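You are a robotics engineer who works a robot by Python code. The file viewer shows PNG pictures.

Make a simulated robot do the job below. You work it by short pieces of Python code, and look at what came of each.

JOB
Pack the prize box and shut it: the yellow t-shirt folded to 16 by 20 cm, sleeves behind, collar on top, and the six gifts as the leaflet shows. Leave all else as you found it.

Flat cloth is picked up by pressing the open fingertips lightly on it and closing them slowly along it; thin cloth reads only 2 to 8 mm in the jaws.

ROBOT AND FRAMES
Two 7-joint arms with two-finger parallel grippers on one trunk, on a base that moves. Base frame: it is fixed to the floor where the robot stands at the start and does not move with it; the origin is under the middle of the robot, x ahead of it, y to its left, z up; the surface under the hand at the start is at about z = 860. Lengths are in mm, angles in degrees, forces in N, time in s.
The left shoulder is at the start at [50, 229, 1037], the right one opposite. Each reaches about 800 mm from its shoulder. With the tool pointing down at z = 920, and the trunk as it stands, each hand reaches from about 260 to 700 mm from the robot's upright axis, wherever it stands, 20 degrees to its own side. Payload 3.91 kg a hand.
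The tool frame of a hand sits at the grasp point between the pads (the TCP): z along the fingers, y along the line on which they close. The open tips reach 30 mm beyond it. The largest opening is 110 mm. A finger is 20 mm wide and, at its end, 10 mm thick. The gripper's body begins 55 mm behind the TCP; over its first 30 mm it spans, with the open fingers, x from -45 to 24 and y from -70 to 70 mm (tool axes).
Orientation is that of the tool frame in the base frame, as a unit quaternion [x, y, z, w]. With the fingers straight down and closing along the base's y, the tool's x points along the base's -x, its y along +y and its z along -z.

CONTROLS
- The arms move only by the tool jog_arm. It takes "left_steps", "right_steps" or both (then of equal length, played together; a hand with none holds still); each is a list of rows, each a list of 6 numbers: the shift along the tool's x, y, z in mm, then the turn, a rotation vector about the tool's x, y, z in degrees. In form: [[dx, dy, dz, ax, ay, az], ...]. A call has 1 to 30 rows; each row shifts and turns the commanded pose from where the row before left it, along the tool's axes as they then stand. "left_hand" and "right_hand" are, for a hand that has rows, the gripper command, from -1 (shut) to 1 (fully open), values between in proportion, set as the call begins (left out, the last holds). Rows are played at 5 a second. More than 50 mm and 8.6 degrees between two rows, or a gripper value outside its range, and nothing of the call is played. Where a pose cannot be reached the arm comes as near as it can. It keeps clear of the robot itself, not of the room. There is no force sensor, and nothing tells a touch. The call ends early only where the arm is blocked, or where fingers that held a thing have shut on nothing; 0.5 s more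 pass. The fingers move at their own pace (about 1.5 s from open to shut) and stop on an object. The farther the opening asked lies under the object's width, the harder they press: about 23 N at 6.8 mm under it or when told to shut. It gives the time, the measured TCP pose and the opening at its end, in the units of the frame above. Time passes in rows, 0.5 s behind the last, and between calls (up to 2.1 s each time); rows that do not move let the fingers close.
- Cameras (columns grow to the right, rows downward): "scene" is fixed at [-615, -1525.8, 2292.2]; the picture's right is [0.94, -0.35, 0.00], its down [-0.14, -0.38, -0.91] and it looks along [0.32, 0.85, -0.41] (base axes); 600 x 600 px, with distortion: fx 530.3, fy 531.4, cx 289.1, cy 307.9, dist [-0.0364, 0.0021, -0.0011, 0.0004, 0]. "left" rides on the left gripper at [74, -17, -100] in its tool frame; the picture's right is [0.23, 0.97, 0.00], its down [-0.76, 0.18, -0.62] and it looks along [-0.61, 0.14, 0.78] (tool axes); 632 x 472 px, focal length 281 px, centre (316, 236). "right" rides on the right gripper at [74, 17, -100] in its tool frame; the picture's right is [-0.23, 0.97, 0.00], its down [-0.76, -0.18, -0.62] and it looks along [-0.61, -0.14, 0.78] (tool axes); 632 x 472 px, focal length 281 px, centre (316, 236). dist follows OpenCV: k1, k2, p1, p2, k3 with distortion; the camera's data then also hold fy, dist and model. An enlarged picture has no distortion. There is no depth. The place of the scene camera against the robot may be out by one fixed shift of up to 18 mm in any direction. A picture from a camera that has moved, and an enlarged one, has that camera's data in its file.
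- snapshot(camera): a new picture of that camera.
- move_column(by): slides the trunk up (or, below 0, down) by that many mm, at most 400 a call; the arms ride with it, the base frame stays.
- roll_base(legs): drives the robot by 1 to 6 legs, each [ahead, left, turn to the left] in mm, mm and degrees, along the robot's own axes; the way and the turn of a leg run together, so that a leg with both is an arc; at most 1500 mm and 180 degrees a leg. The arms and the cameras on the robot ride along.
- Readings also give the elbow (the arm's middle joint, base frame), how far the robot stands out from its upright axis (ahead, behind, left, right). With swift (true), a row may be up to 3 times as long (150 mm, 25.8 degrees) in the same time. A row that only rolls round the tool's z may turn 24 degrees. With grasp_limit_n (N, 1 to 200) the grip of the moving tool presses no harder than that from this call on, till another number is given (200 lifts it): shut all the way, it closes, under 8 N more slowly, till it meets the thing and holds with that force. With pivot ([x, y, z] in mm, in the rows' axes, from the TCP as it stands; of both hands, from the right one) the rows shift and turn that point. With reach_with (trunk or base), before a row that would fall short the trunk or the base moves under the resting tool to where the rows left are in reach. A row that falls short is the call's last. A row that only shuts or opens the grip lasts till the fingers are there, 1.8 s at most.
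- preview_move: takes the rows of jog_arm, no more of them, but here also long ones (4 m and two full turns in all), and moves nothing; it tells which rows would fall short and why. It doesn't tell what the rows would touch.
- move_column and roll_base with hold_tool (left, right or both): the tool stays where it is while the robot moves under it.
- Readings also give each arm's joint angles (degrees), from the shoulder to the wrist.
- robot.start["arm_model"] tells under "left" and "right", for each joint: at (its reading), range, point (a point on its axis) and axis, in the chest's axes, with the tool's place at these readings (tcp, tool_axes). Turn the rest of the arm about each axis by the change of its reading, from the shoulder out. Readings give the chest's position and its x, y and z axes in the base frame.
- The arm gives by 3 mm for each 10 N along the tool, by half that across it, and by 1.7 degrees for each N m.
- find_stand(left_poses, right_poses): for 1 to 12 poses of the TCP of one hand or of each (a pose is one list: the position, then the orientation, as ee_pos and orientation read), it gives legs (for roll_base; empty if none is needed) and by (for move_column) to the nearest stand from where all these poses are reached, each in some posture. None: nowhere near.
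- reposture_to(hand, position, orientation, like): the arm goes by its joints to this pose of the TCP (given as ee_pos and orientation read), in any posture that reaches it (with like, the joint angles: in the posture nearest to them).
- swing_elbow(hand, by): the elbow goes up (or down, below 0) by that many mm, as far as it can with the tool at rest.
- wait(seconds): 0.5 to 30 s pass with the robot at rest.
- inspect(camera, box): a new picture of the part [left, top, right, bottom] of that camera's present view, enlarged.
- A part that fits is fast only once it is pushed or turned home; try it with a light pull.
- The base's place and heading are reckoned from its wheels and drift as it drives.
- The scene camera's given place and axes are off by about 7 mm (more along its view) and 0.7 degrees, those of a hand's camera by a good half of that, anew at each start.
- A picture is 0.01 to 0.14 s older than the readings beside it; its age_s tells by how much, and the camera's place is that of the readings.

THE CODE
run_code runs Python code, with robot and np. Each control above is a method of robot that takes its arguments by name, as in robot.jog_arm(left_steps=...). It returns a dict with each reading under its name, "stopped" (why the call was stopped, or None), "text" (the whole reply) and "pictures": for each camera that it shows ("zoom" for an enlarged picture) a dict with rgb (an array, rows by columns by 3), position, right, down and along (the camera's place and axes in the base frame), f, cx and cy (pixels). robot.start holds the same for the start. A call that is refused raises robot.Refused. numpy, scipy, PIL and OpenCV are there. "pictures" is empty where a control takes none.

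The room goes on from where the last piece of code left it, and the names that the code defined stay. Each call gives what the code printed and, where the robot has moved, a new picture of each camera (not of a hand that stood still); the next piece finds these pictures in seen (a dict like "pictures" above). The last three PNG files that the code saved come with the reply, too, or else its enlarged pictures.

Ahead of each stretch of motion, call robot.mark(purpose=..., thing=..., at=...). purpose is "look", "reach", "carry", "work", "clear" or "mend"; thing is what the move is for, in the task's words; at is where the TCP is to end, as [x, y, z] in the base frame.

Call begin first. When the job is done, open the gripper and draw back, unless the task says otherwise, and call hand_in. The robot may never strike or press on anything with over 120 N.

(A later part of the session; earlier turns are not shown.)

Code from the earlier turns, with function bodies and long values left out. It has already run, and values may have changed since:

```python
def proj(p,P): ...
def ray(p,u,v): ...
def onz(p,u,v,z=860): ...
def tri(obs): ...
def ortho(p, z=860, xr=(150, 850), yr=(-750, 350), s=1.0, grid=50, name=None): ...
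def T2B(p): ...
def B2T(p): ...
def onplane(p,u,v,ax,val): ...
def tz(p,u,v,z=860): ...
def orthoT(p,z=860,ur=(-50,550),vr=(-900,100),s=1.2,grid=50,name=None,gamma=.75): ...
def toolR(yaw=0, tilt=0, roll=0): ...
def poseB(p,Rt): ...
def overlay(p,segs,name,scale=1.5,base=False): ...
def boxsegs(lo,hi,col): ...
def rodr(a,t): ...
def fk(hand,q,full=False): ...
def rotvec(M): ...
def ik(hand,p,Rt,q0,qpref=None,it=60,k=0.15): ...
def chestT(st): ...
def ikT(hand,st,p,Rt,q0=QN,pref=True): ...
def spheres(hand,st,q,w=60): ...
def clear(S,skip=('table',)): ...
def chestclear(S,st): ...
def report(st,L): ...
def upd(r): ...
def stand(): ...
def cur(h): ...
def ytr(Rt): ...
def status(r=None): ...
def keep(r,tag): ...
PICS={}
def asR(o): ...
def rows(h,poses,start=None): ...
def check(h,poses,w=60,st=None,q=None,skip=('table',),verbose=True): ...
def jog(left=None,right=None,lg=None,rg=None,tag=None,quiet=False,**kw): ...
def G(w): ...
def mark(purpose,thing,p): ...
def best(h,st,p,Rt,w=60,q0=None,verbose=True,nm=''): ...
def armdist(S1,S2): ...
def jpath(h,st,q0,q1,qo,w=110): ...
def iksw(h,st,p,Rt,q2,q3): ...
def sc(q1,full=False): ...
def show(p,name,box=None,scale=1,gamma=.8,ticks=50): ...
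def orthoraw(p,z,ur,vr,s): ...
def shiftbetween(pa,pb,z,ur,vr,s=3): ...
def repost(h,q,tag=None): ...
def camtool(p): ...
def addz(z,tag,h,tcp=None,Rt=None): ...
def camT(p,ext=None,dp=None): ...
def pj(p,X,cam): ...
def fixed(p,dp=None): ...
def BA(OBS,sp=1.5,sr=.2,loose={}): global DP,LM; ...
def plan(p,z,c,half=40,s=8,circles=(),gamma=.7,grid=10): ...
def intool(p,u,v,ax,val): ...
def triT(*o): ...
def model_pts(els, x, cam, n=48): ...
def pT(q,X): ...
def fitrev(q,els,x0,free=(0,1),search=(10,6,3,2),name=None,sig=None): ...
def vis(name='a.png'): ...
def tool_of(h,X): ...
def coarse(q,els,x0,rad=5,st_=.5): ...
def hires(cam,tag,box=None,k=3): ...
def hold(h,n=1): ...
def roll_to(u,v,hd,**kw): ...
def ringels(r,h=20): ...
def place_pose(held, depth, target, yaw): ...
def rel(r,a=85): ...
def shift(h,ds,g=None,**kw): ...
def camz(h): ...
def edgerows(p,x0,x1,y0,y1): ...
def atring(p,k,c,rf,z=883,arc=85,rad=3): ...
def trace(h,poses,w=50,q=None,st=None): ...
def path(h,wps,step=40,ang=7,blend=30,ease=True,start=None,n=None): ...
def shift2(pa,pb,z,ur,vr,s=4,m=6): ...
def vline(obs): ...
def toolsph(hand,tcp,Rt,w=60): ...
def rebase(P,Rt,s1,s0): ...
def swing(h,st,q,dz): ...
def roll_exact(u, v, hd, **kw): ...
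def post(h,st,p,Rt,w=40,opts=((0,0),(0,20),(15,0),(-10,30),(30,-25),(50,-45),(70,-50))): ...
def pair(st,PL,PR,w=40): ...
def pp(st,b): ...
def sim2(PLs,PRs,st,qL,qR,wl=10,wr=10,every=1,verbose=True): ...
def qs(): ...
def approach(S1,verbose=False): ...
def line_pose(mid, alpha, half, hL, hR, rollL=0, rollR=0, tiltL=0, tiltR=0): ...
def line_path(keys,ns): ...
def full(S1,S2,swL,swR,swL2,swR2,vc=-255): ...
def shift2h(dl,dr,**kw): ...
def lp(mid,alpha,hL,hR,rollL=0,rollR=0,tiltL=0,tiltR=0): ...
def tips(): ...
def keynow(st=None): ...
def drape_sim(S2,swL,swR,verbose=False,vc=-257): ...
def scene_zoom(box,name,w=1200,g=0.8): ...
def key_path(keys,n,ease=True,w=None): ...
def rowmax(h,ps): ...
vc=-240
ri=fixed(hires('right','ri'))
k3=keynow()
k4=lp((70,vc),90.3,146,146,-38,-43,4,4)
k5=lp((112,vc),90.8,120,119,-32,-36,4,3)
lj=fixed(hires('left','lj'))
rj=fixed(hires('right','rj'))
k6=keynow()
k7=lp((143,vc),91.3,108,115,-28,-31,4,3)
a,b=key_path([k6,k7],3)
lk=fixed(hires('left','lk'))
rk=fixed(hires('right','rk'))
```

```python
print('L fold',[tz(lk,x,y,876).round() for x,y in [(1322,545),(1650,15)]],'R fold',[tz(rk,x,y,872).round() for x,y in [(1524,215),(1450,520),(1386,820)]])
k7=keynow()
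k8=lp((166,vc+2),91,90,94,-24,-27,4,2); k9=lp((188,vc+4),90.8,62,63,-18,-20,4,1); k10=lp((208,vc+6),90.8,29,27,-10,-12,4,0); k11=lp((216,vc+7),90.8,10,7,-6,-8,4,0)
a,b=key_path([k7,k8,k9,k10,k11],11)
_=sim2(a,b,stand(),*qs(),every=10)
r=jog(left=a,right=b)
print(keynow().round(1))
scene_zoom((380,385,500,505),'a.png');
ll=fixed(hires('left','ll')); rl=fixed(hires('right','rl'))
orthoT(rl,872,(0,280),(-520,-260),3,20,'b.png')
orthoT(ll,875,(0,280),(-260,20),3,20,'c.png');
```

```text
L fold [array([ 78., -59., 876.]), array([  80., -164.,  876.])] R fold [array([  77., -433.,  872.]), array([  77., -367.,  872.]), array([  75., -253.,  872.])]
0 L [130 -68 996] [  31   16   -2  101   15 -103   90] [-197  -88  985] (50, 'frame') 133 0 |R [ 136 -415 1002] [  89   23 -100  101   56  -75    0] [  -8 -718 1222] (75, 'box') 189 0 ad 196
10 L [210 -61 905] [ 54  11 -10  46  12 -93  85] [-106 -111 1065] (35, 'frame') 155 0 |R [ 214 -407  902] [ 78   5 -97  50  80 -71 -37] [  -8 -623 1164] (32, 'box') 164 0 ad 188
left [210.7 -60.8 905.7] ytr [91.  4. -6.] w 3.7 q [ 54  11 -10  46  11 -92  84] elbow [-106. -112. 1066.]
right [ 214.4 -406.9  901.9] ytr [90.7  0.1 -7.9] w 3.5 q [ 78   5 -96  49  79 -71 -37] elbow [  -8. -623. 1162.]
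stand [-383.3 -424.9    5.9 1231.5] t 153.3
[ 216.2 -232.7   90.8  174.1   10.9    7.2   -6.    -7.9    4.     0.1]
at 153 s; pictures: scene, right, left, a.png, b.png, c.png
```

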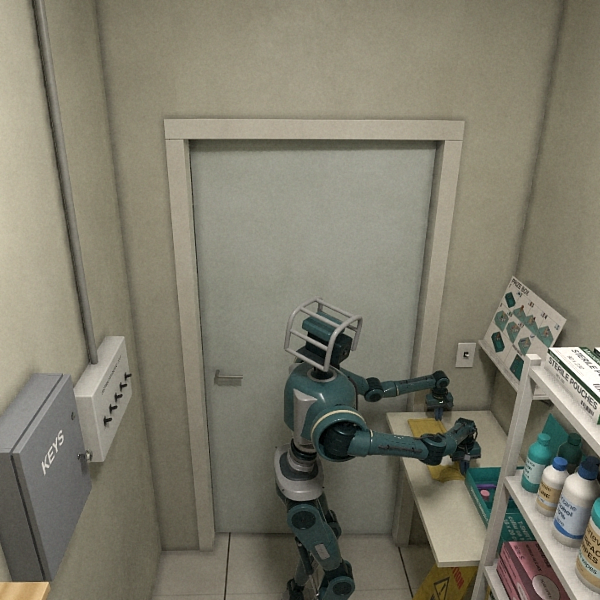

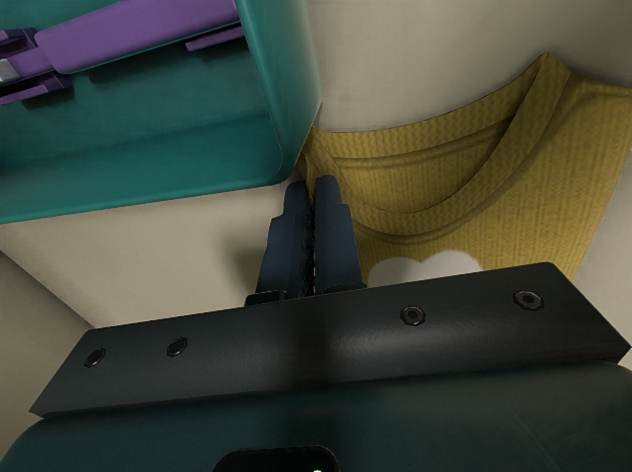

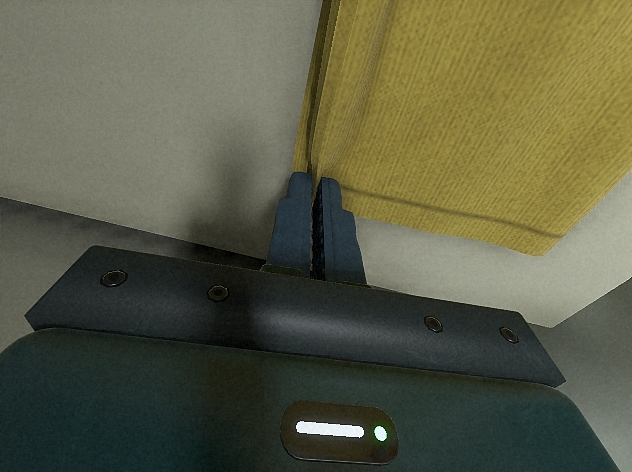

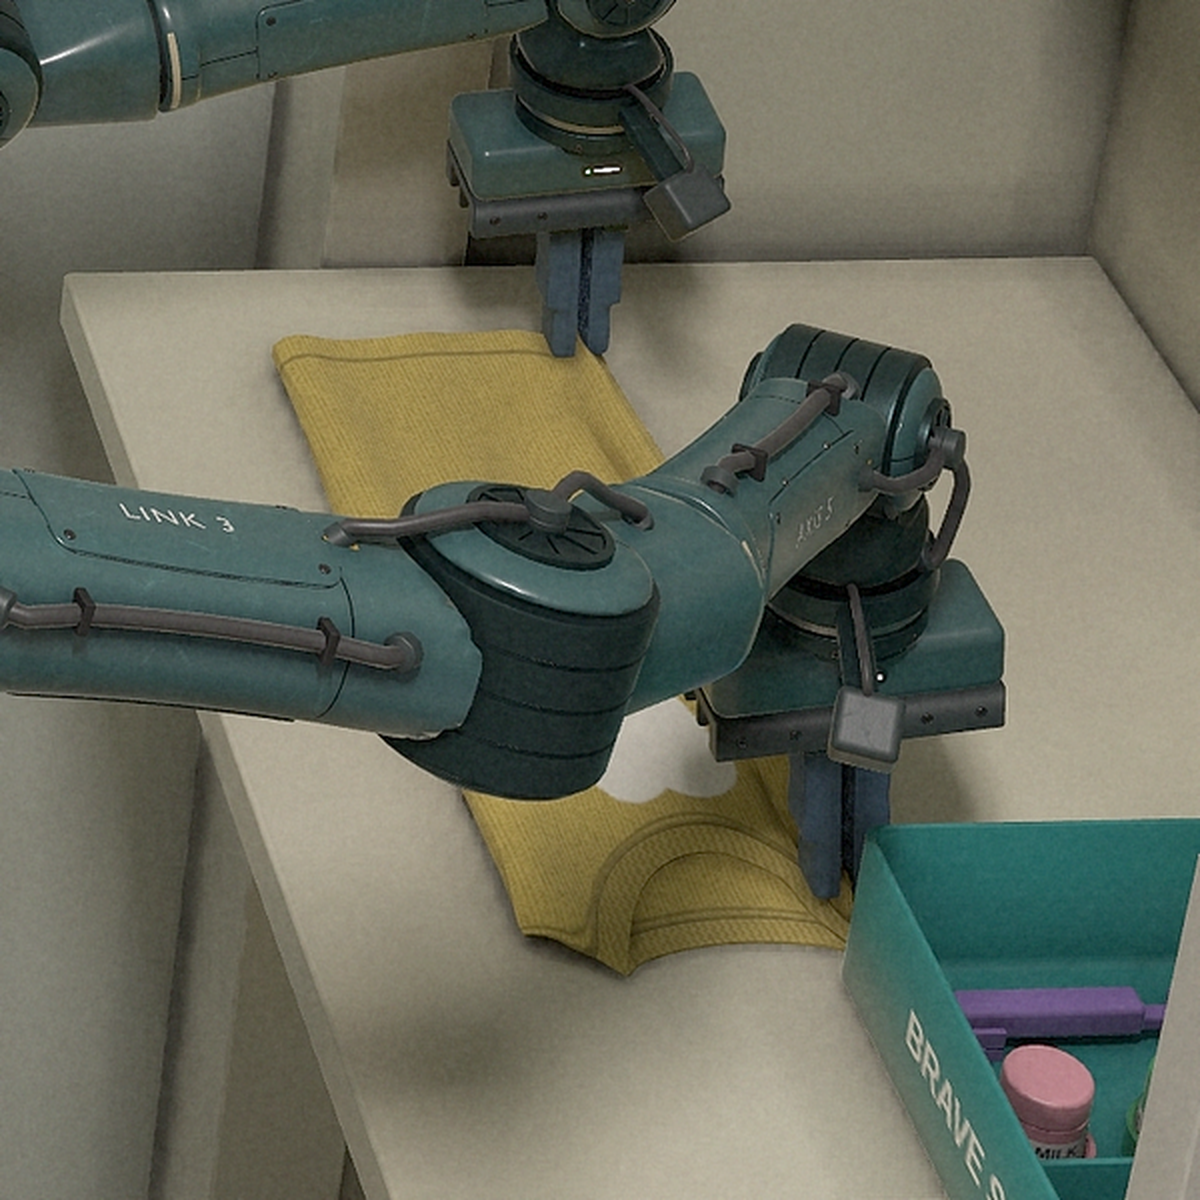

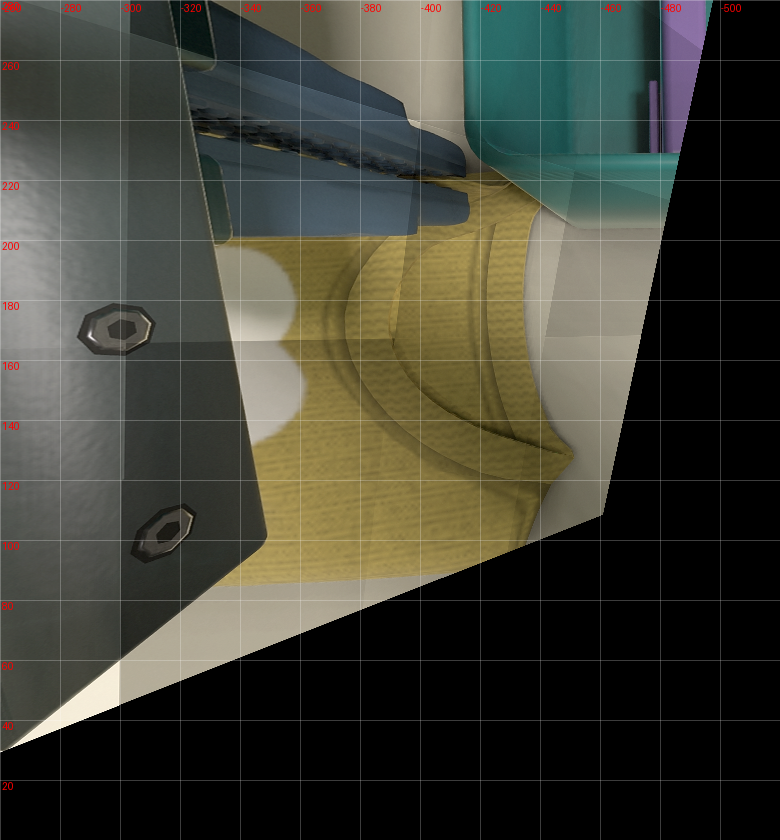

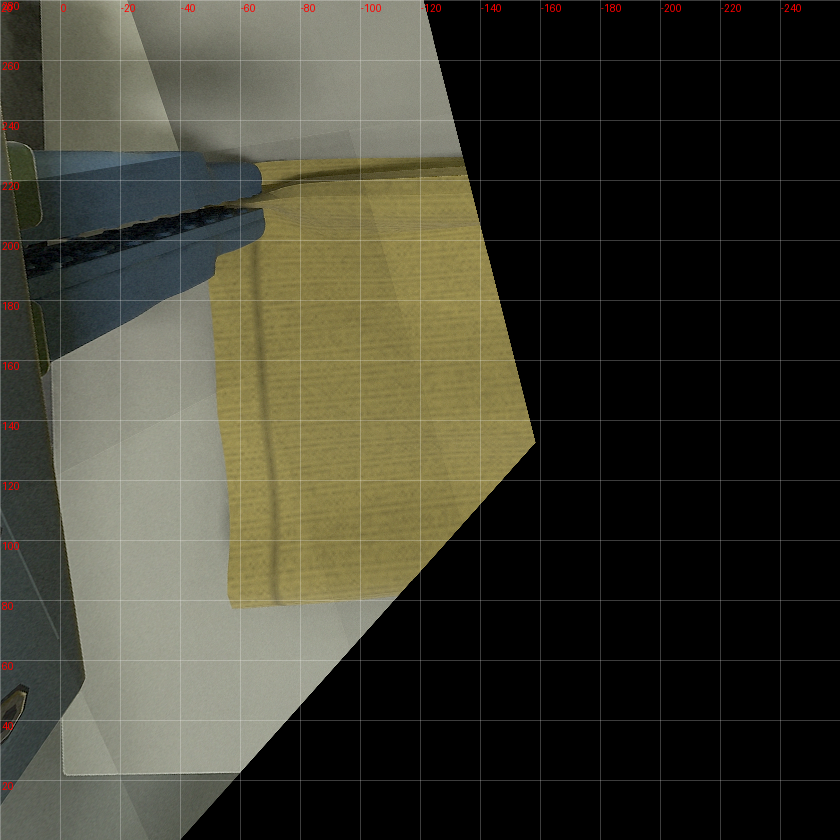

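```python
mark('work','yellow t-shirt',(226,-230,902))
k=keynow()
k12=lp((225,vc+9),91.5,10,7,-6,-8,4,0)
a,b=key_path([k,k12],3)
r=jog(left=a,right=b,quiet=True)
mark('clear','yellow t-shirt',(235,-230,965))
r=shift2h([(0,0,0),(4,0,0),(8,0,0),(10,0,1),(6,0,8),(-4,-4,22),(-10,-10,26)],[(0,0,0),(4,0,0),(8,0,0),(10,0,1),(5,0,8),(-6,2,22),(-14,6,26)],lg=G(26),rg=G(26))
scene_zoom((380,385,500,505),'a.png');
lm=fixed(hires('left','lm')); rm=fixed(hires('right','rm'))
orthoT(rm,870,(40,300),(-500,-160),3,20,'b.png')
orthoT(lm,874,(40,300),(-260,20),3,20,'c.png');
```

```text
left [231.8 -74.  961.8] ytr [92.   3.8 -5.8] w 25.5 q [ 62   8 -10  41  10 -96  86] elbow [ -82. -121. 1105.]
right [ 232.  -397.1  958.3] ytr [91.8 -0.4 -7.8] w 25.5 q [ 83   2 -94  44  82 -76 -42] elbow [  -5. -607. 1191.]
stand [-383.2 -424.8    5.9 1232.3] t 157.3
at 157 s; pictures: scene, right, left, a.png, b.png, c.png
```

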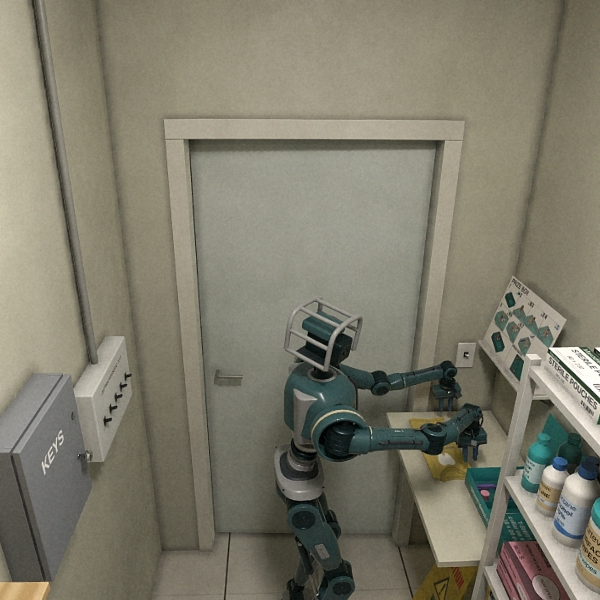

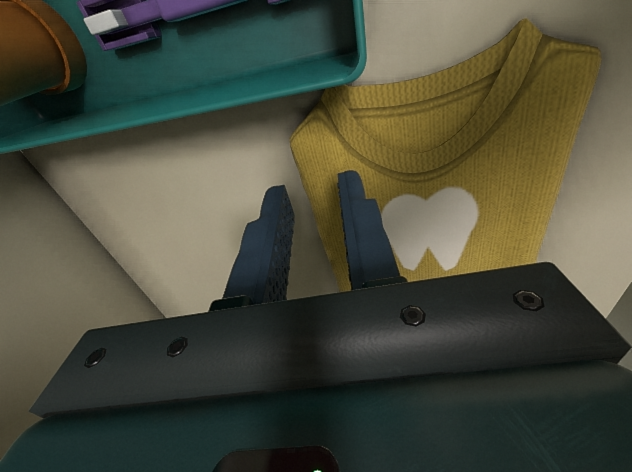

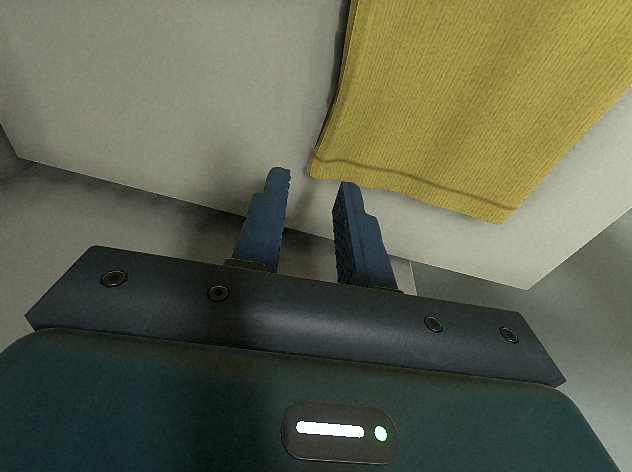

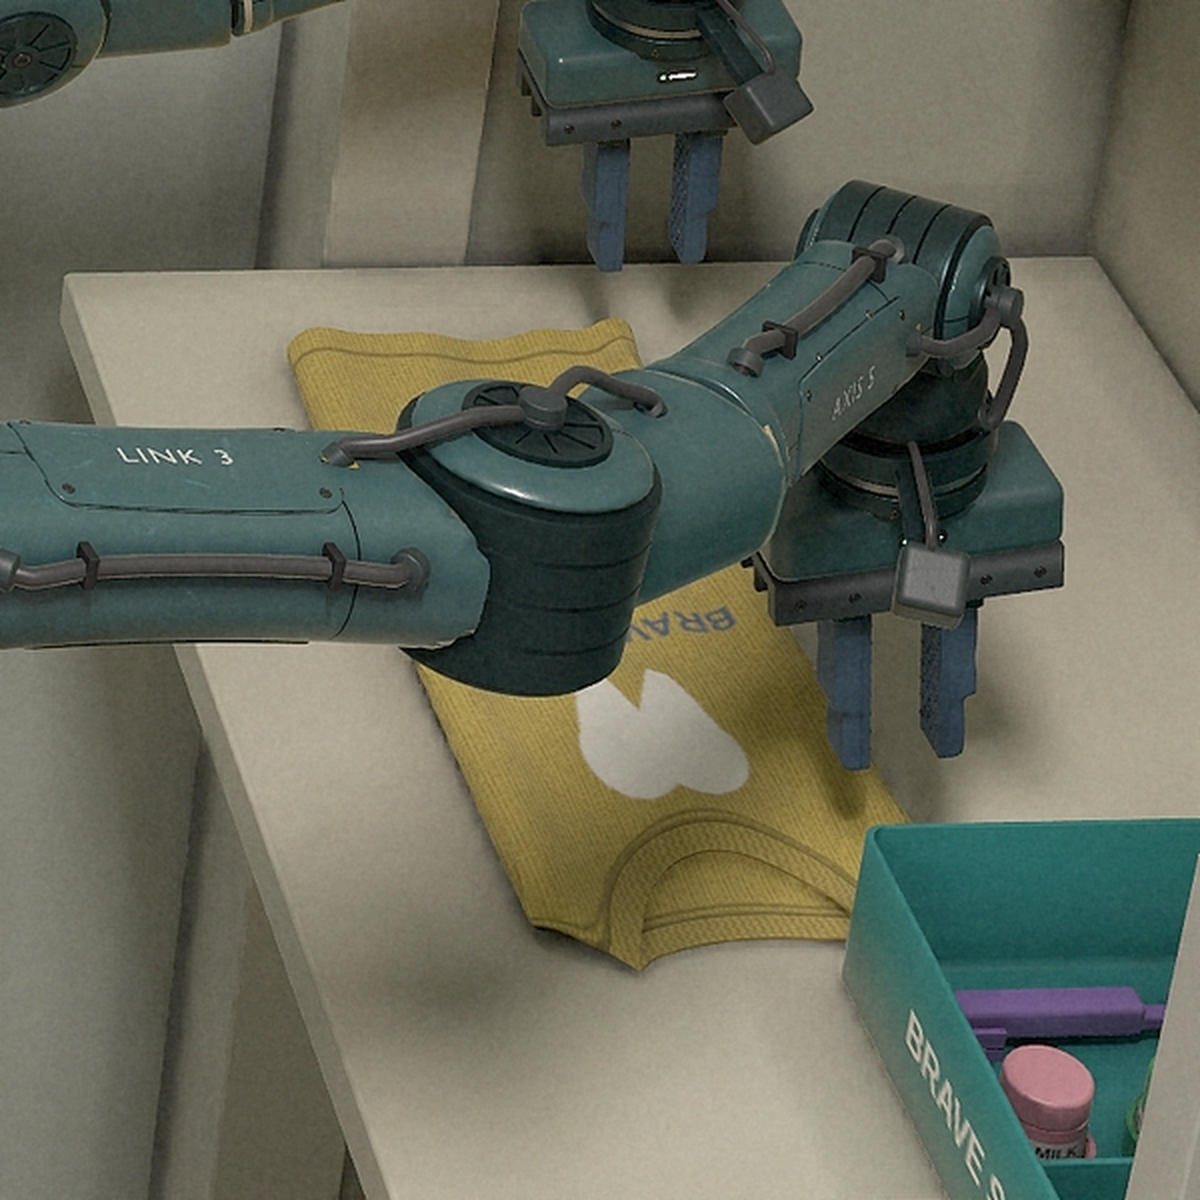

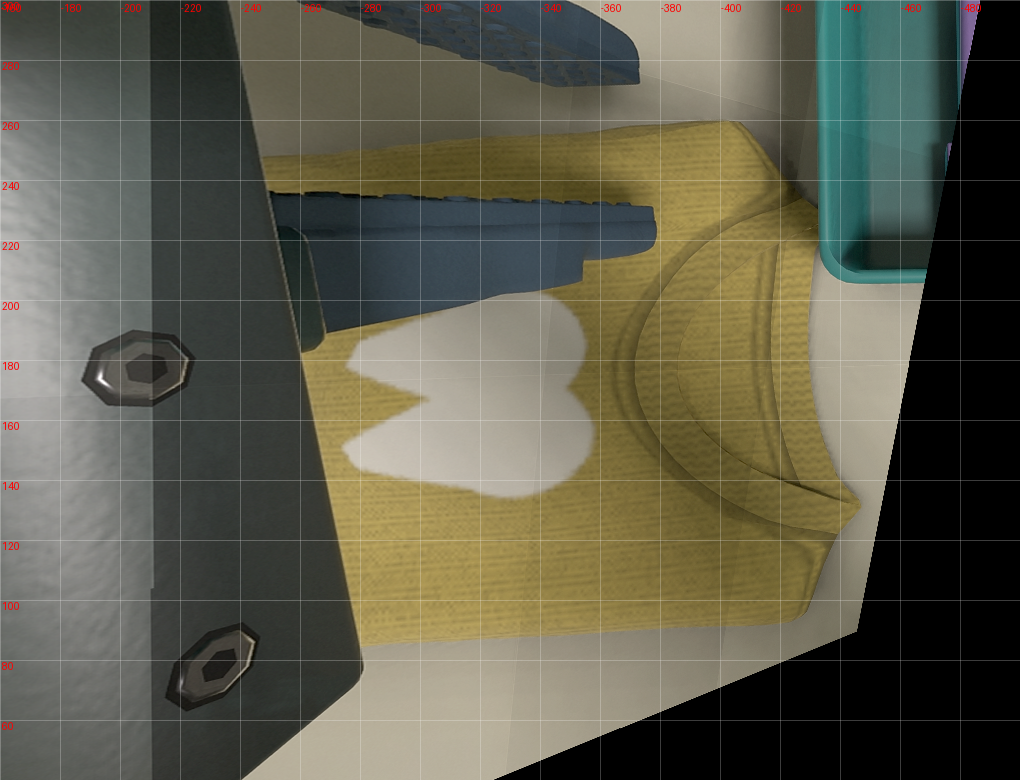

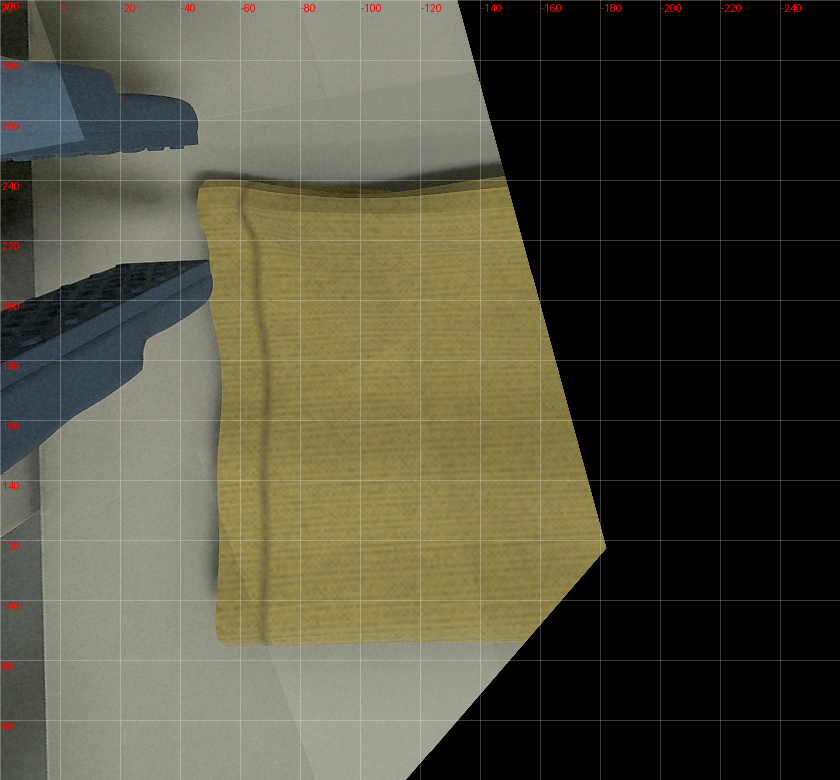

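```python
z=scene_zoom((460,330,600,600),'a.png',w=1100)
print(z['rgb'].shape)
p=PICS['s0_r']; show(p,'b.png',scale=2,ticks=50,gamma=.6)
```

```text
(600, 600, 3)
at 157 s; pictures: a.png, b.png
```

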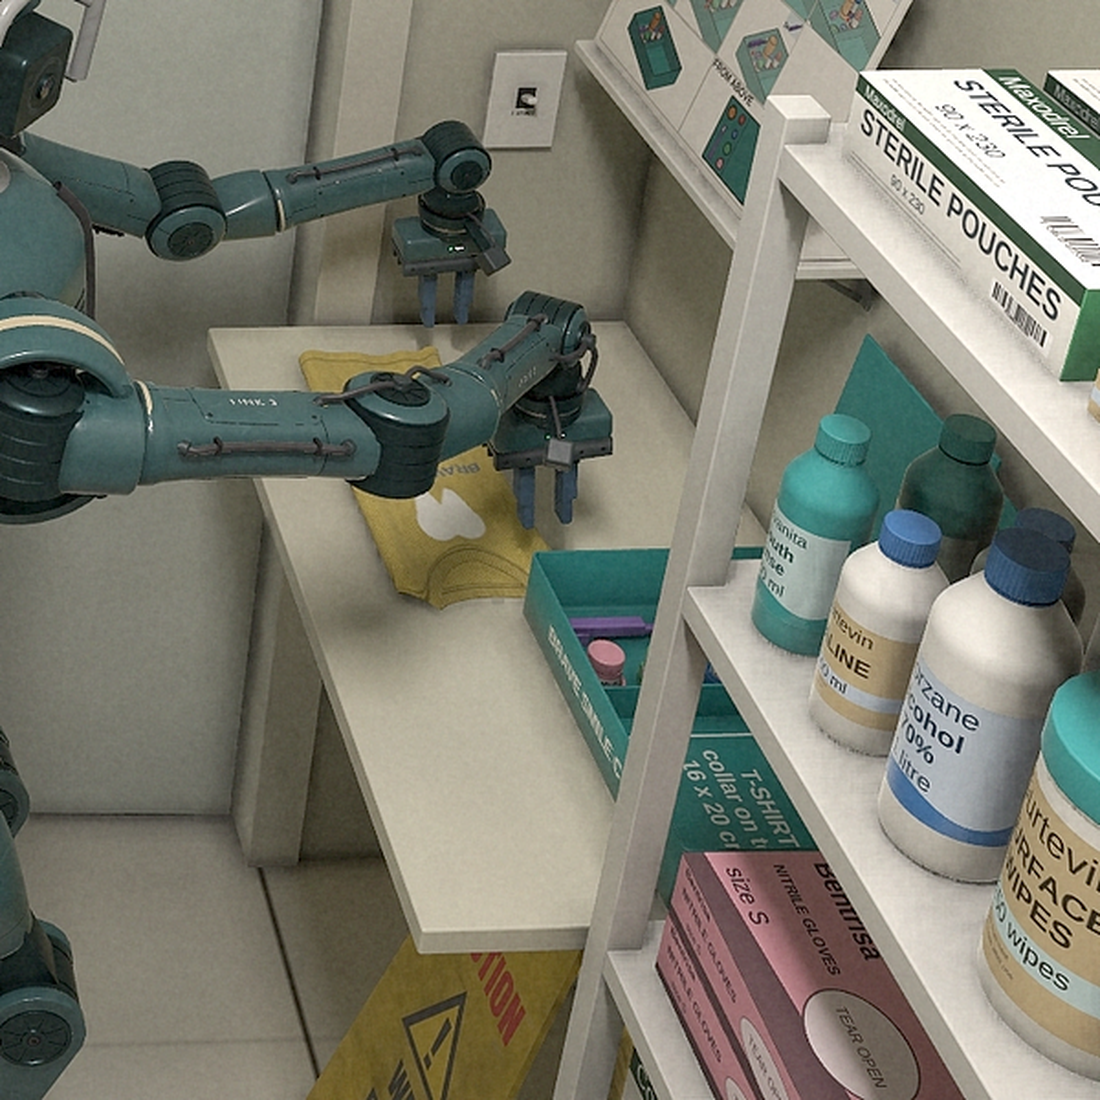

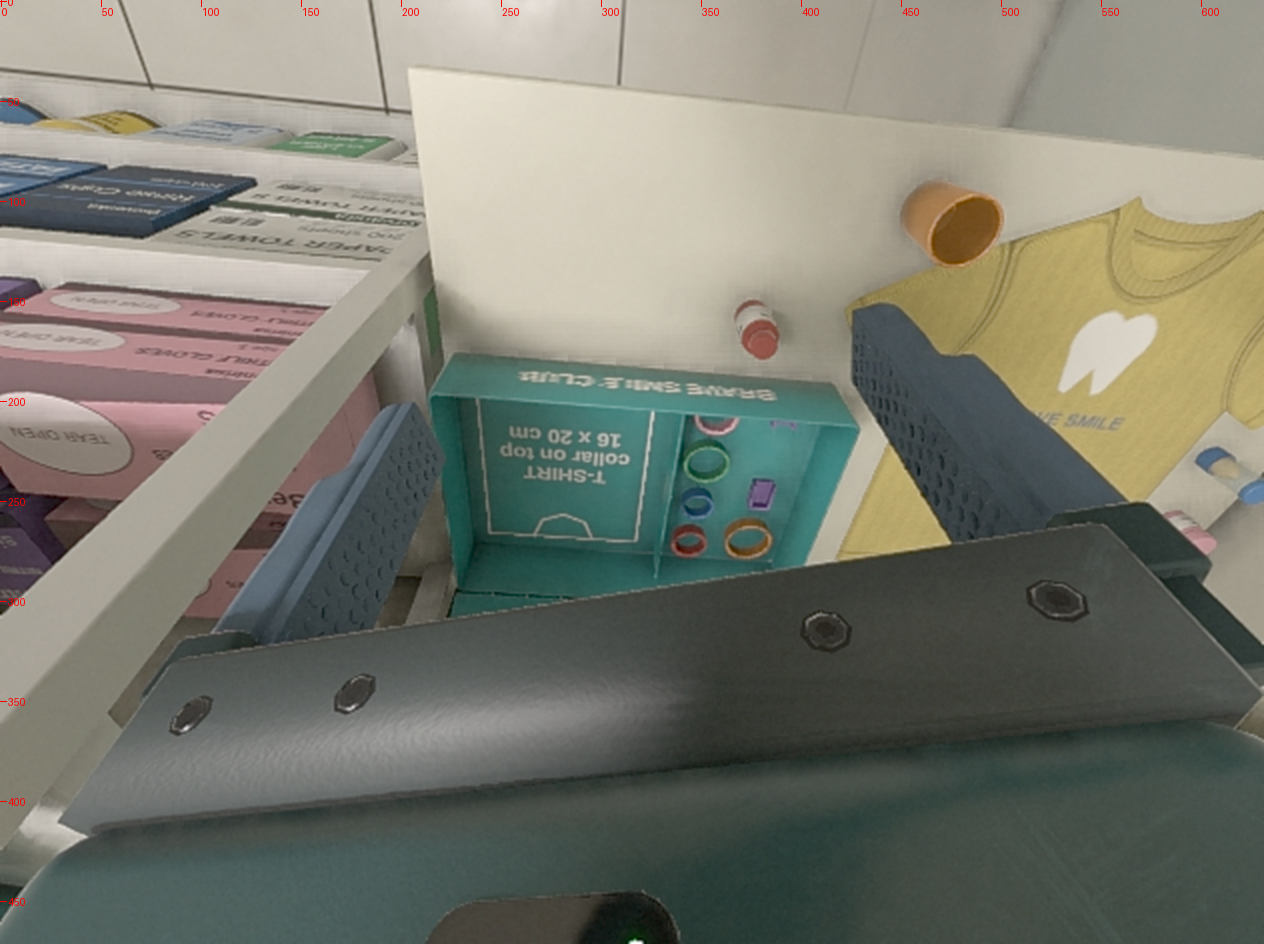

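```python
k_=600/1100
print('table corner',tz(z,415*k_,930*k_,861.5).round(), 'box corner', tz(z,524*k_,612*k_,861.5).round())
for nm,(x,y) in dict(board_mid=(688,588),board_low=(607,952),board_top=(785,148),post_top=(768,97)).items():
    print(nm,[onplane(z,x*k_,y*k_,1,vv).round() for vv in (-870,-885)])
for nm,(x,y) in dict(post_a=(592,925),post_b=(660,605),post_c=(768,97)).items():
    print(nm,[onplane(z,x*k_,y*k_,1,vv).round() for vv in (-840,-855)])
p=fixed(PICS['s0_r']) if 'hand' in PICS['s0_r'] else PICS['s0_r']
print(B2T(p['position']).round())
print('corner',tz(p,204,34,861.5).round(),'post L edge',[ (zz,tz(p,215,145,zz).round()) for zz in (800,850,900)], [ (zz,tz(p,55,352,zz).round()) for zz in (1100,1150,1200)])
print('pink top corner',[(zz,tz(p,187,197,zz).round()) for zz in (950,1000,1030)])
```

```text
table corner [   2. -830.  862.] box corner [ 210. -479.  862.]
board_mid [array([ 141., -870., 1243.]), array([ 133., -885., 1257.])]
board_low [array([ 139., -870.,  879.]), array([ 131., -885.,  898.])]
board_top [array([ 143., -870., 1604.]), array([ 134., -885., 1613.])]
post_top [array([ 125., -870., 1641.]), array([ 117., -885., 1650.])]
post_a [array([ 139., -840.,  873.]), array([ 131., -855.,  891.])]
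post_b [array([ 140., -840., 1200.]), array([ 132., -855., 1214.])]
post_c [array([ 142., -840., 1624.]), array([ 133., -855., 1633.])]
[ -34. -665. 1311.]
corner [   7. -807.  862.] post L edge [(800, array([ 181., -831.,  800.])), (850, array([ 160., -815.,  850.])), (900, array([ 139., -798.,  900.]))] [(1100, array([  391., -1003.,  1100.])), (1150, array([ 290., -923., 1150.])), (1200, array([ 189., -842., 1200.]))]
pink top corner [(950, array([ 202., -833.,  950.])), (1000, array([ 170., -810., 1000.])), (1030, array([ 150., -796., 1030.]))]
at 157 s; pictures: none, as the robot has not moved
```

```python
def toolsph(hand,tcp,Rt,w=60):
    L=[(0,0,-190,48),(0,0,-140,38),(80,-17 if hand=='left' else 17,-108,23)]
    for y in(-30,0,30): L+=[(-12,y,-82,35 if y==0 else 33)]
    for y in(-1,1): L+=[(0,y*(w/2+3),20,9),(0,y*(w/2+6),-10,11),(0,y*(w/2+6),-45,13)]
    L=np.array(L,float); return np.c_[L[:,:3]@Rt.T+tcp,L[:,3]]
def armdist2(S1_,S2_):
    D=np.linalg.norm(S1_[2:,None,:3]-S2_[None,2:,:3],axis=2)-S1_[2:,None,3]-S2_[None,2:,3]; i,j=np.unravel_index(D.argmin(),D.shape); return round(float(D.min())),i+2,j+2
PLm,PRm=line_pose((167,-238),0,70,8,5,0,0,-8,3)
print(PLm[0],PRm[0])
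for u in (-240,-290):
  for v in (-230,-260,-290):
    for hd in (-15,-25,-35):
        st=(u,v,hd,1232); b_=pair(st,PLm,PRm); pp(st,b_); 
```

```text
[ 241.18 -238.    902.71] [  95.43 -238.    899.96]
(-240, -230, -15, 1232) s -22 ad 27 | L [  44   19  -47   85   51 -109   60] [ 101.    4. 1028.] (-42, 'frame') 154 0 | R [  43    0  -72   98   40 -107   67] [ -36. -501. 1010.] (176, 'box') 66 0
(-240, -230, -25, 1232) s -22 ad 27 | L [  32   25  -31   96   46 -115   61] [104.  -3. 999.] (-42, 'frame') 166 0 | R [  25  -17  -59   90   13 -114   41] [-125. -418.  973.] (181, 'box') -32 0
(-240, -230, -35, 1232) s -45 ad 27 | L [  31   49  -39  106   64 -101   74] [ 163.   42. 1057.] (-65, 'frame') 201 0 | R [  37  -20  -73   82   29 -107   47] [-116. -446. 1007.] (181, 'box') 10 0
(-240, -260, -15, 1232) s -17 ad 27 | L [  43   24  -46   89   53 -109   59] [  97.    2. 1029.] (-37, 'frame') 171 0 | R [  35   -8  -66   94   28 -112   60] [ -60. -481.  987.] (181, 'box') 24 0
(-240, -260, -25, 1232) s -21 ad 27 | L [  30   31  -30   99   49 -114   60] [ 102.   -2. 1005.] (-41, 'frame') 189 0 | R [  42  -15  -76   86   37 -106   60] [ -67. -486. 1017.] (181, 'box') 37 0
(-240, -260, -35, 1232) s -61 ad 27 | L [ 26  53 -35 109  66 -99  72] [ 154.   39. 1065.] (-65, 'frame') 197 0 | R [  42  -23  -79   78   36 -103   54] [ -97. -470. 1027.] (180, 'box') 23 2
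(-240, -290, -15, 1232) s -10 ad 27 | L [  41   28  -44   92   54 -109   58] [  90.   -3. 1030.] (-30, 'frame') 186 0 | R [  28  -16  -61   89   17 -113   54] [ -81. -462.  979.] (181, 'box') -17 0
(-240, -290, -25, 1232) s -13 ad 27 | L [  27   35  -28  102   52 -113   59] [  95.   -5. 1009.] (-33, 'frame') 202 0 | R [  42  -20  -77   81   35 -105   61] [ -64. -490. 1022.] (181, 'box') 29 0
(-240, -290, -35, 1232) s -564 ad 21 | L [  11   42  -11  111   53 -113   61] [ 102.   -1. 1007.] (-42, 'frame') 197 0 | R [  41  -23  -81   73   36 -102   55] [ -98. -499. 1026.] (146, 'box') 21 54
(-290, -230, -15, 1232) s 20 ad 27 | L [  48   13  -41   71   44 -108   50] [  60.  -26. 1038.] (8, 'frame') 143 0 | R [  47   -3  -69   87   41 -104   60] [ -70. -487. 1026.] (181, 'box') 78 0
(-290, -230, -25, 1232) s -9 ad 27 | L [  42   28  -38   84   52 -108   57] [  89.   -3. 1035.] (-29, 'frame') 190 0 | R [  35  -20  -59   77   19 -108   41] [-135. -422. 1002.] (181, 'box') 6 0
(-290, -230, -35, 1232) s -168 ad 27 | L [  27   35  -21   95   50 -112   58] [  93.   -6. 1013.] (-30, 'frame') 210 0 | R [ 47 -23 -75  67  38 -99  46] [-131. -451. 1047.] (170, 'box') 42 16
(-290, -260, -15, 1232) s 20 ad 27 | L [  46   18  -41   75   47 -108   49] [  59.  -28. 1037.] (10, 'frame') 158 0 | R [  44   -9  -68   83   36 -105   59] [ -74. -484. 1021.] (181, 'box') 56 0
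(-290, -260, -25, 1232) s 2 ad 27 | L [  34   26  -25   87   43 -114   50] [  63.  -33. 1008.] (9, 'frame') 172 0 | R [  45  -19  -71   73   35 -102   52] [-102. -467. 1035.] (181, 'box') 43 0
(-290, -260, -35, 1232) s -657 ad 22 | L [  24   39  -18   97   52 -112   57] [  87.   -9. 1017.] (-24, 'frame') 227 0 | R [ 48 -23 -78  64  40 -97  49] [-130. -482. 1049.] (136, 'box') 44 65
(-290, -290, -15, 1232) s 20 ad 25 | L [  45   23  -41   79   50 -108   48] [  55.  -32. 1037.] (16, 'frame') 173 0 | R [  45  -14  -69   77   36 -103   60] [ -69. -489. 1029.] (181, 'box') 50 0
(-290, -290, -25, 1232) s -110 ad 26 | L [  37   37  -35   90   56 -107   55] [  77.  -11. 1038.] (-14, 'frame') 220 0 | R [ 47 -23 -74  67  38 -99  55] [ -94. -481. 1047.] (173, 'box') 43 11
(-290, -290, -35, 1232) s -1153 ad 27 | L [  18   40  -11  100   50 -113   53] [  72.  -24. 1010.] (-3, 'frame') 230 0 | R [ 48 -23 -80  60  40 -96  51] [-130. -511. 1048.] (108, 'box') 43 115
at 157 s; pictures: none, as the robot has not moved
```

```python
for u in (-330,-370):
  for v in (-280,-320,-360):
    for hd in (-4,-10,-16):
        st=(u,v,hd,1232); b_=pair(st,PLm,PRm); pp(st,b_); 
```

```text
(-330, -280, -4, 1232) s 7 ad -3 | L [ 61   2 -50  45  48 -99  35] [  13.  -78. 1094.] (58, 'door') 137 0 | R [  46   -4  -62   81   37 -104   61] [ -66. -490. 1025.] (181, 'box') 77 0
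(-330, -280, -10, 1232) s 20 ad 10 | L [  58   13  -51   57   53 -101   41] [  30.  -54. 1080.] (48, 'frame') 162 0 | R [  42  -13  -57   74   27 -105   52] [-100. -464. 1019.] (181, 'box') 44 0
(-330, -280, -16, 1232) s 19 ad 18 | L [  53   22  -47   66   54 -103   45] [  42.  -40. 1067.] (30, 'frame') 183 0 | R [ 50 -17 -68  67  39 -98  55] [ -95. -475. 1052.] (181, 'box') 65 0
(-330, -320, -4, 1232) s 3 ad -7 | L [  60    9  -51   51   50 -100   34] [  10.  -83. 1086.] (82, 'frame') 151 0 | R [  36  -18  -47   73   13 -108   48] [-107. -453. 1006.] (181, 'box') 17 0
(-330, -320, -10, 1232) s 17 ad 7 | L [  57   20  -51   62   55 -101   40] [  26.  -60. 1079.] (55, 'frame') 179 0 | R [ 51 -16 -68  66  39 -98  60] [ -74. -490. 1054.] (181, 'box') 66 0
(-330, -320, -16, 1232) s -51 ad 14 | L [  51   28  -46   70   56 -103   43] [  36.  -48. 1067.] (40, 'frame') 200 0 | R [ 53 -23 -71  58  40 -95  56] [ -91. -483. 1068.] (177, 'box') 59 5
(-330, -360, -4, 1232) s -2 ad -12 | L [  58   15  -51   55   53 -101   33] [   5.  -91. 1084.] (91, 'frame') 167 0 | R [ 52 -17 -67  64  39 -98  64] [ -55. -502. 1058.] (181, 'box') 69 0
(-330, -360, -10, 1232) s -96 ad -8 | L [  49   19  -35   65   42 -108   32] [   6.  -96. 1050.] (93, 'frame') 167 0 | R [ 54 -23 -71  56  41 -94  61] [ -72. -497. 1073.] (173, 'box') 63 10
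(-330, -360, -16, 1232) s -884 ad 12 | L [  45   29  -34   73   49 -108   37] [  18.  -76. 1047.] (71, 'frame') 196 0 | R [ 56 -23 -75  49  44 -91  58] [ -83. -525. 1081.] (110, 'box') 68 88
(-370, -280, -4, 1232) s -72 ad -24 | L [ 76 -14  20   2 -21 -85  17] [ -11. -142. 1175.] (58, 'door') 136 6 | R [  34  -22  -31   70    0 -107   33] [-155. -398. 1007.] (181, 'box') 8 0
(-370, -280, -10, 1232) s -6 ad -16 | L [ 64   6 -47  36  48 -96  31] [   2.  -98. 1109.] (66, 'door') 152 0 | R [ 51 -14 -61  62  35 -98  51] [-111. -463. 1054.] (181, 'box') 72 0
(-370, -280, -16, 1232) s 6 ad -3 | L [  58   16  -42   50   47 -101   36] [  14.  -77. 1083.] (75, 'frame') 171 0 | R [ 56 -21 -67  53  41 -93  49] [-121. -456. 1079.] (181, 'box') 73 0
(-370, -320, -4, 1232) s -28 ad -38 | L [ 68  -2 -45  23  44 -93  22] [ -14. -140. 1131.] (98, 'door') 142 0 | R [  47  -17  -52   62   26 -101   51] [-107. -464. 1041.] (181, 'box') 57 0
(-370, -320, -10, 1232) s -9 ad -19 | L [ 62  12 -48  43  50 -98  30] [  -0. -101. 1099.] (101, 'frame') 166 0 | R [ 56 -20 -67  52  41 -93  54] [-102. -473. 1080.] (181, 'box') 75 0
(-370, -320, -16, 1232) s -632 ad 16 | L [  57   23  -47   55   55 -100   36] [  13.  -77. 1087.] (76, 'frame') 193 0 | R [ 59 -23 -72  43  45 -89  50] [-115. -487. 1094.] (129, 'box') 76 63
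(-370, -360, -4, 1232) s -32 ad -42 | L [ 66   5 -47  32  46 -95  22] [ -16. -141. 1116.] (117, 'ledge') 154 0 | R [ 55 -21 -63  51  37 -94  57] [ -90. -482. 1078.] (181, 'box') 73 0
(-370, -360, -10, 1232) s -642 ad 5 | L [ 60  18 -47  48  52 -99  28] [  -4. -109. 1095.] (110, 'frame') 180 0 | R [ 60 -23 -71  41  45 -88  54] [ -96. -500. 1098.] (128, 'box') 79 64
(-370, -360, -16, 1232) s -1488 ad 29 | L [  46    6    3   59    4 -113   11] [ -23. -186. 1033.] (117, 'ledge') 125 0 | R [ 61 -23 -74  35  48 -86  52] [-111. -528. 1101.] (65, 'box') 80 149
at 157 s; pictures: none, as the robot has not moved
```

```python
def sim3(PLs,PRs,st,qL,qR,wl=10,wr=10,every=1,verbose=True):
    qL=np.array(qL,float);qR=np.array(qR,float)
    for i,((pl,Rl),(pr,Rr)) in enumerate(zip(PLs,PRs)):
        qL,el=ikT('left',st,pl,Rl,qL,False); qR,er=ikT('right',st,pr,Rr,qR,False)
        SL=spheres('left',st,qL,wl); SR=spheres('right',st,qR,wr)
        if verbose and (i%every==0 or i==len(PLs)-1):
            print(i,'L',pl.round().astype(int),qL.round().astype(int),SL[4,:3].round().astype(int),clear(SL),round(el),'|R',pr.round().astype(int),qR.round().astype(int),SR[4,:3].round().astype(int),clear(SR),chestclear(SR,st),round(er),'ad',*armdist2(SL,SR))
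    return qL,qR
S3=(-320,-285,-13,1232); s0=stand()
H2=70
def lq(mid,alpha,h,rollL=0,rollR=0,tiltL=0,tiltR=0,dh=2): return (mid[0],mid[1],alpha,H2,h+dh,h,rollL,rollR,tiltL,tiltR)
kpre=lq((167,-238),0,65,-6,8,-5,8)
Lp,Rp_=line_pose(kpre[:2],*kpre[2:]); Lt=rebase(*Lp,S3,s0); Rt_=rebase(*Rp_,S3,s0); print(Lt[0],Rt_[0])
a=path('left',[Lt],n=13); b=path('right',[((70,-370,975),toolR(50,8,0)),Rt_],n=13)
qa,qb=sim3(a,b,s0,*qs(),40,40,every=2)
```

```text
[ 130.05 -196.29  962.02] [  -6.49 -250.65  959.72]
0 L [227 -80 962] [ 60   9 -10  44  11 -98  83] [ -86 -121 1098] (51, 'frame', 15) 0 |R [ 219 -395  960] [ 83   4 -94  50  82 -77 -35] [  -3 -618 1192] (46, 'box', 16) 166 0 ad 162 12 14
2 L [ 210 -100  962] [  56    9  -11   54   14 -103   74] [ -98 -120 1076] (62, 'frame', 15) 0 |R [ 172 -387  965] [ 83  10 -94  67  81 -78 -12] [  -2 -649 1194] (51, 'box', 16) 180 0 ad 141 12 14
4 L [ 191 -123  962] [  52    9  -12   61   18 -107   64] [-109 -120 1060] (75, 'frame', 15) 0 |R [ 119 -378  970] [ 83  14 -93  81  80 -79  11] [  -3 -672 1193] (83, 'box', 16) 190 0 ad 122 12 15
6 L [ 172 -145  962] [  49   10  -14   67   23 -111   55] [-118 -120 1048] (90, 'frame', 15) 0 |R [  69 -363  974] [ 82  15 -93  92  78 -79  34] [  -4 -678 1188] (131, 'box', 16) 188 0 ad 102 12 15
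8 L [ 154 -168  962] [  47   10  -16   72   27 -114   46] [-125 -120 1038] (105, 'frame', 8) 0 |R [  35 -315  968] [ 80   8 -92  91  75 -79  54] [  -5 -640 1176] (166, 'shelf', 4) 166 0 ad 56 12 15
10 L [ 137 -188  962] [  47   13  -23   75   36 -115   41] [-130 -106 1039] (109, 'door', 4) 0 |R [   6 -270  962] [ 78   1 -92  88  72 -79  71] [ -10 -601 1165] (201, 'shelf', 4) 138 0 ad 31 12 15
12 L [ 130 -196  962] [  47   14  -26   77   40 -115   39] [-131  -99 1040] (102, 'door', 4) 0 |R [  -6 -251  960] [ 77  -2 -92  87  71 -79  78] [ -14 -584 1161] (217, 'shelf', 4) 127 0 ad 27 6 15
at 157 s; pictures: none, as the robot has not moved
```

```python
qa2=swing('left',s0,qa,40); print(qa2.round())
kp=lq((167,-238),0,5,0,0,-8,3)
kl1=lq((167,-310),0,90,-15,4,-6,6); kl2=lq((160,-395),3,190,-32,0,-4,8); kl3=lq((165,-400),35,265,-42,-28,-10,0); kl4=lq((190,-400),72,285,-45,-45,-16,-6)
a,b=line_path([kpre,kp,kl1,kl2,kl3,kl4],[2,2,2,3,3])
qc,qd=sim3(a,b,S3,qa2,qb,10,10)
```

```text
[  47.   14.  -26.   77.   40. -115.   39.]
0 L [ 240 -236  932] [  47   13  -29   72   38 -113   38] [  22  -65 1038] (61, 'frame', 4) 0 |R [  94 -240  930] [ 75  -6 -94  80  71 -79  75] [ -23 -535 1151] (185, 'box', 13) 130 0 ad 20 6 15
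1 L [ 241 -238  902] [  47   12  -31   66   36 -110   37] [  22  -73 1037] (66, 'frame', 4) 0 |R [  95 -238  900] [ 73 -10 -97  72  72 -80  72] [ -26 -513 1140] (181, 'box', 13) 124 0 ad 5 7 9
2 L [ 241 -270  944] [  49   10  -27   70   39 -111   40] [  26  -84 1042] (71, 'frame', 4) 0 |R [  95 -275  942] [ 77  -1 -94  85  74 -82  74] [ -24 -563 1161] (165, 'box', 13) 140 0 ad 25 12 14
3 L [ 240 -302  986] [  50    7  -24   72   42 -112   42] [  30  -99 1050] (60, 'ledge', 9) 0 |R [  94 -312  985] [ 81   7 -90  94  76 -84  74] [ -29 -608 1181] (165, 'box', 16) 146 0 ad 25 12 15
4 L [ 236 -339 1034] [  52    4  -20   75   45 -111   47] [  33 -119 1058] (49, 'ledge', 9) 0 |R [  90 -355 1035] [ 86  14 -87 101  80 -89  72] [ -39 -644 1210] (155, 'box', 16) 149 0 ad 25 12 15
5 L [ 231 -375 1082] [  54   -1  -17   77   46 -109   51] [  35 -141 1067] (55, 'ledge', 9) 0 |R [  86 -399 1085] [ 91  21 -83 105  85 -93  68] [ -55 -676 1239] (171, 'box', 16) 153 0 ad 26 12 15
6 L [ 229 -363 1106] [  53    0  -13   85   45 -110   61] [  30 -138 1059] (72, 'ledge', 9) 0 |R [  90 -409 1109] [  96   18  -85  102   87 -101   56] [ -48 -660 1265] (181, 'shelf', 4) 159 0 ad 24 12 15
7 L [ 223 -351 1130] [  51   -1  -10   93   43 -111   71] [  25 -137 1051] (76, 'door', 0) 0 |R [  94 -419 1133] [ 101   15  -87  101   86 -106   46] [ -46 -647 1289] (188, 'shelf', 4) 163 0 ad 25 12 15
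8 L [ 215 -341 1154] [  49   -1   -9  100   39 -111   80] [  20 -139 1045] (76, 'door', 0) 0 |R [ 100 -429 1156] [ 105   14  -89  102   83 -109   36] [ -48 -640 1311] (195, 'shelf', 4) 158 0 ad 27 12 14
9 L [ 210 -330 1160] [  47   -2   -9  107   33 -112   89] [  12 -141 1036] (76, 'door', 0) 0 |R [ 114 -439 1162] [ 106   16  -91  104   77 -106   24] [ -54 -649 1318] (193, 'shelf', 4) 156 0 ad 25 12 11
10 L [ 203 -323 1166] [  46   -3  -11  113   25 -112   98] [   5 -145 1029] (76, 'door', 0) 0 |R [ 131 -449 1166] [ 108   19  -93  108   70 -101   14] [ -62 -662 1322] (191, 'shelf', 4) 152 0 ad 24 12 11
11 L [ 195 -319 1172] [  44   -4  -14  117   16 -113  107] [  -1 -151 1025] (76, 'door', 0) 0 |R [ 149 -457 1171] [108  22 -96 111  62 -94   5] [ -73 -680 1322] (186, 'ledge', 16) 150 0 ad 25 12 11
at 157 s; pictures: none, as the robot has not moved
```

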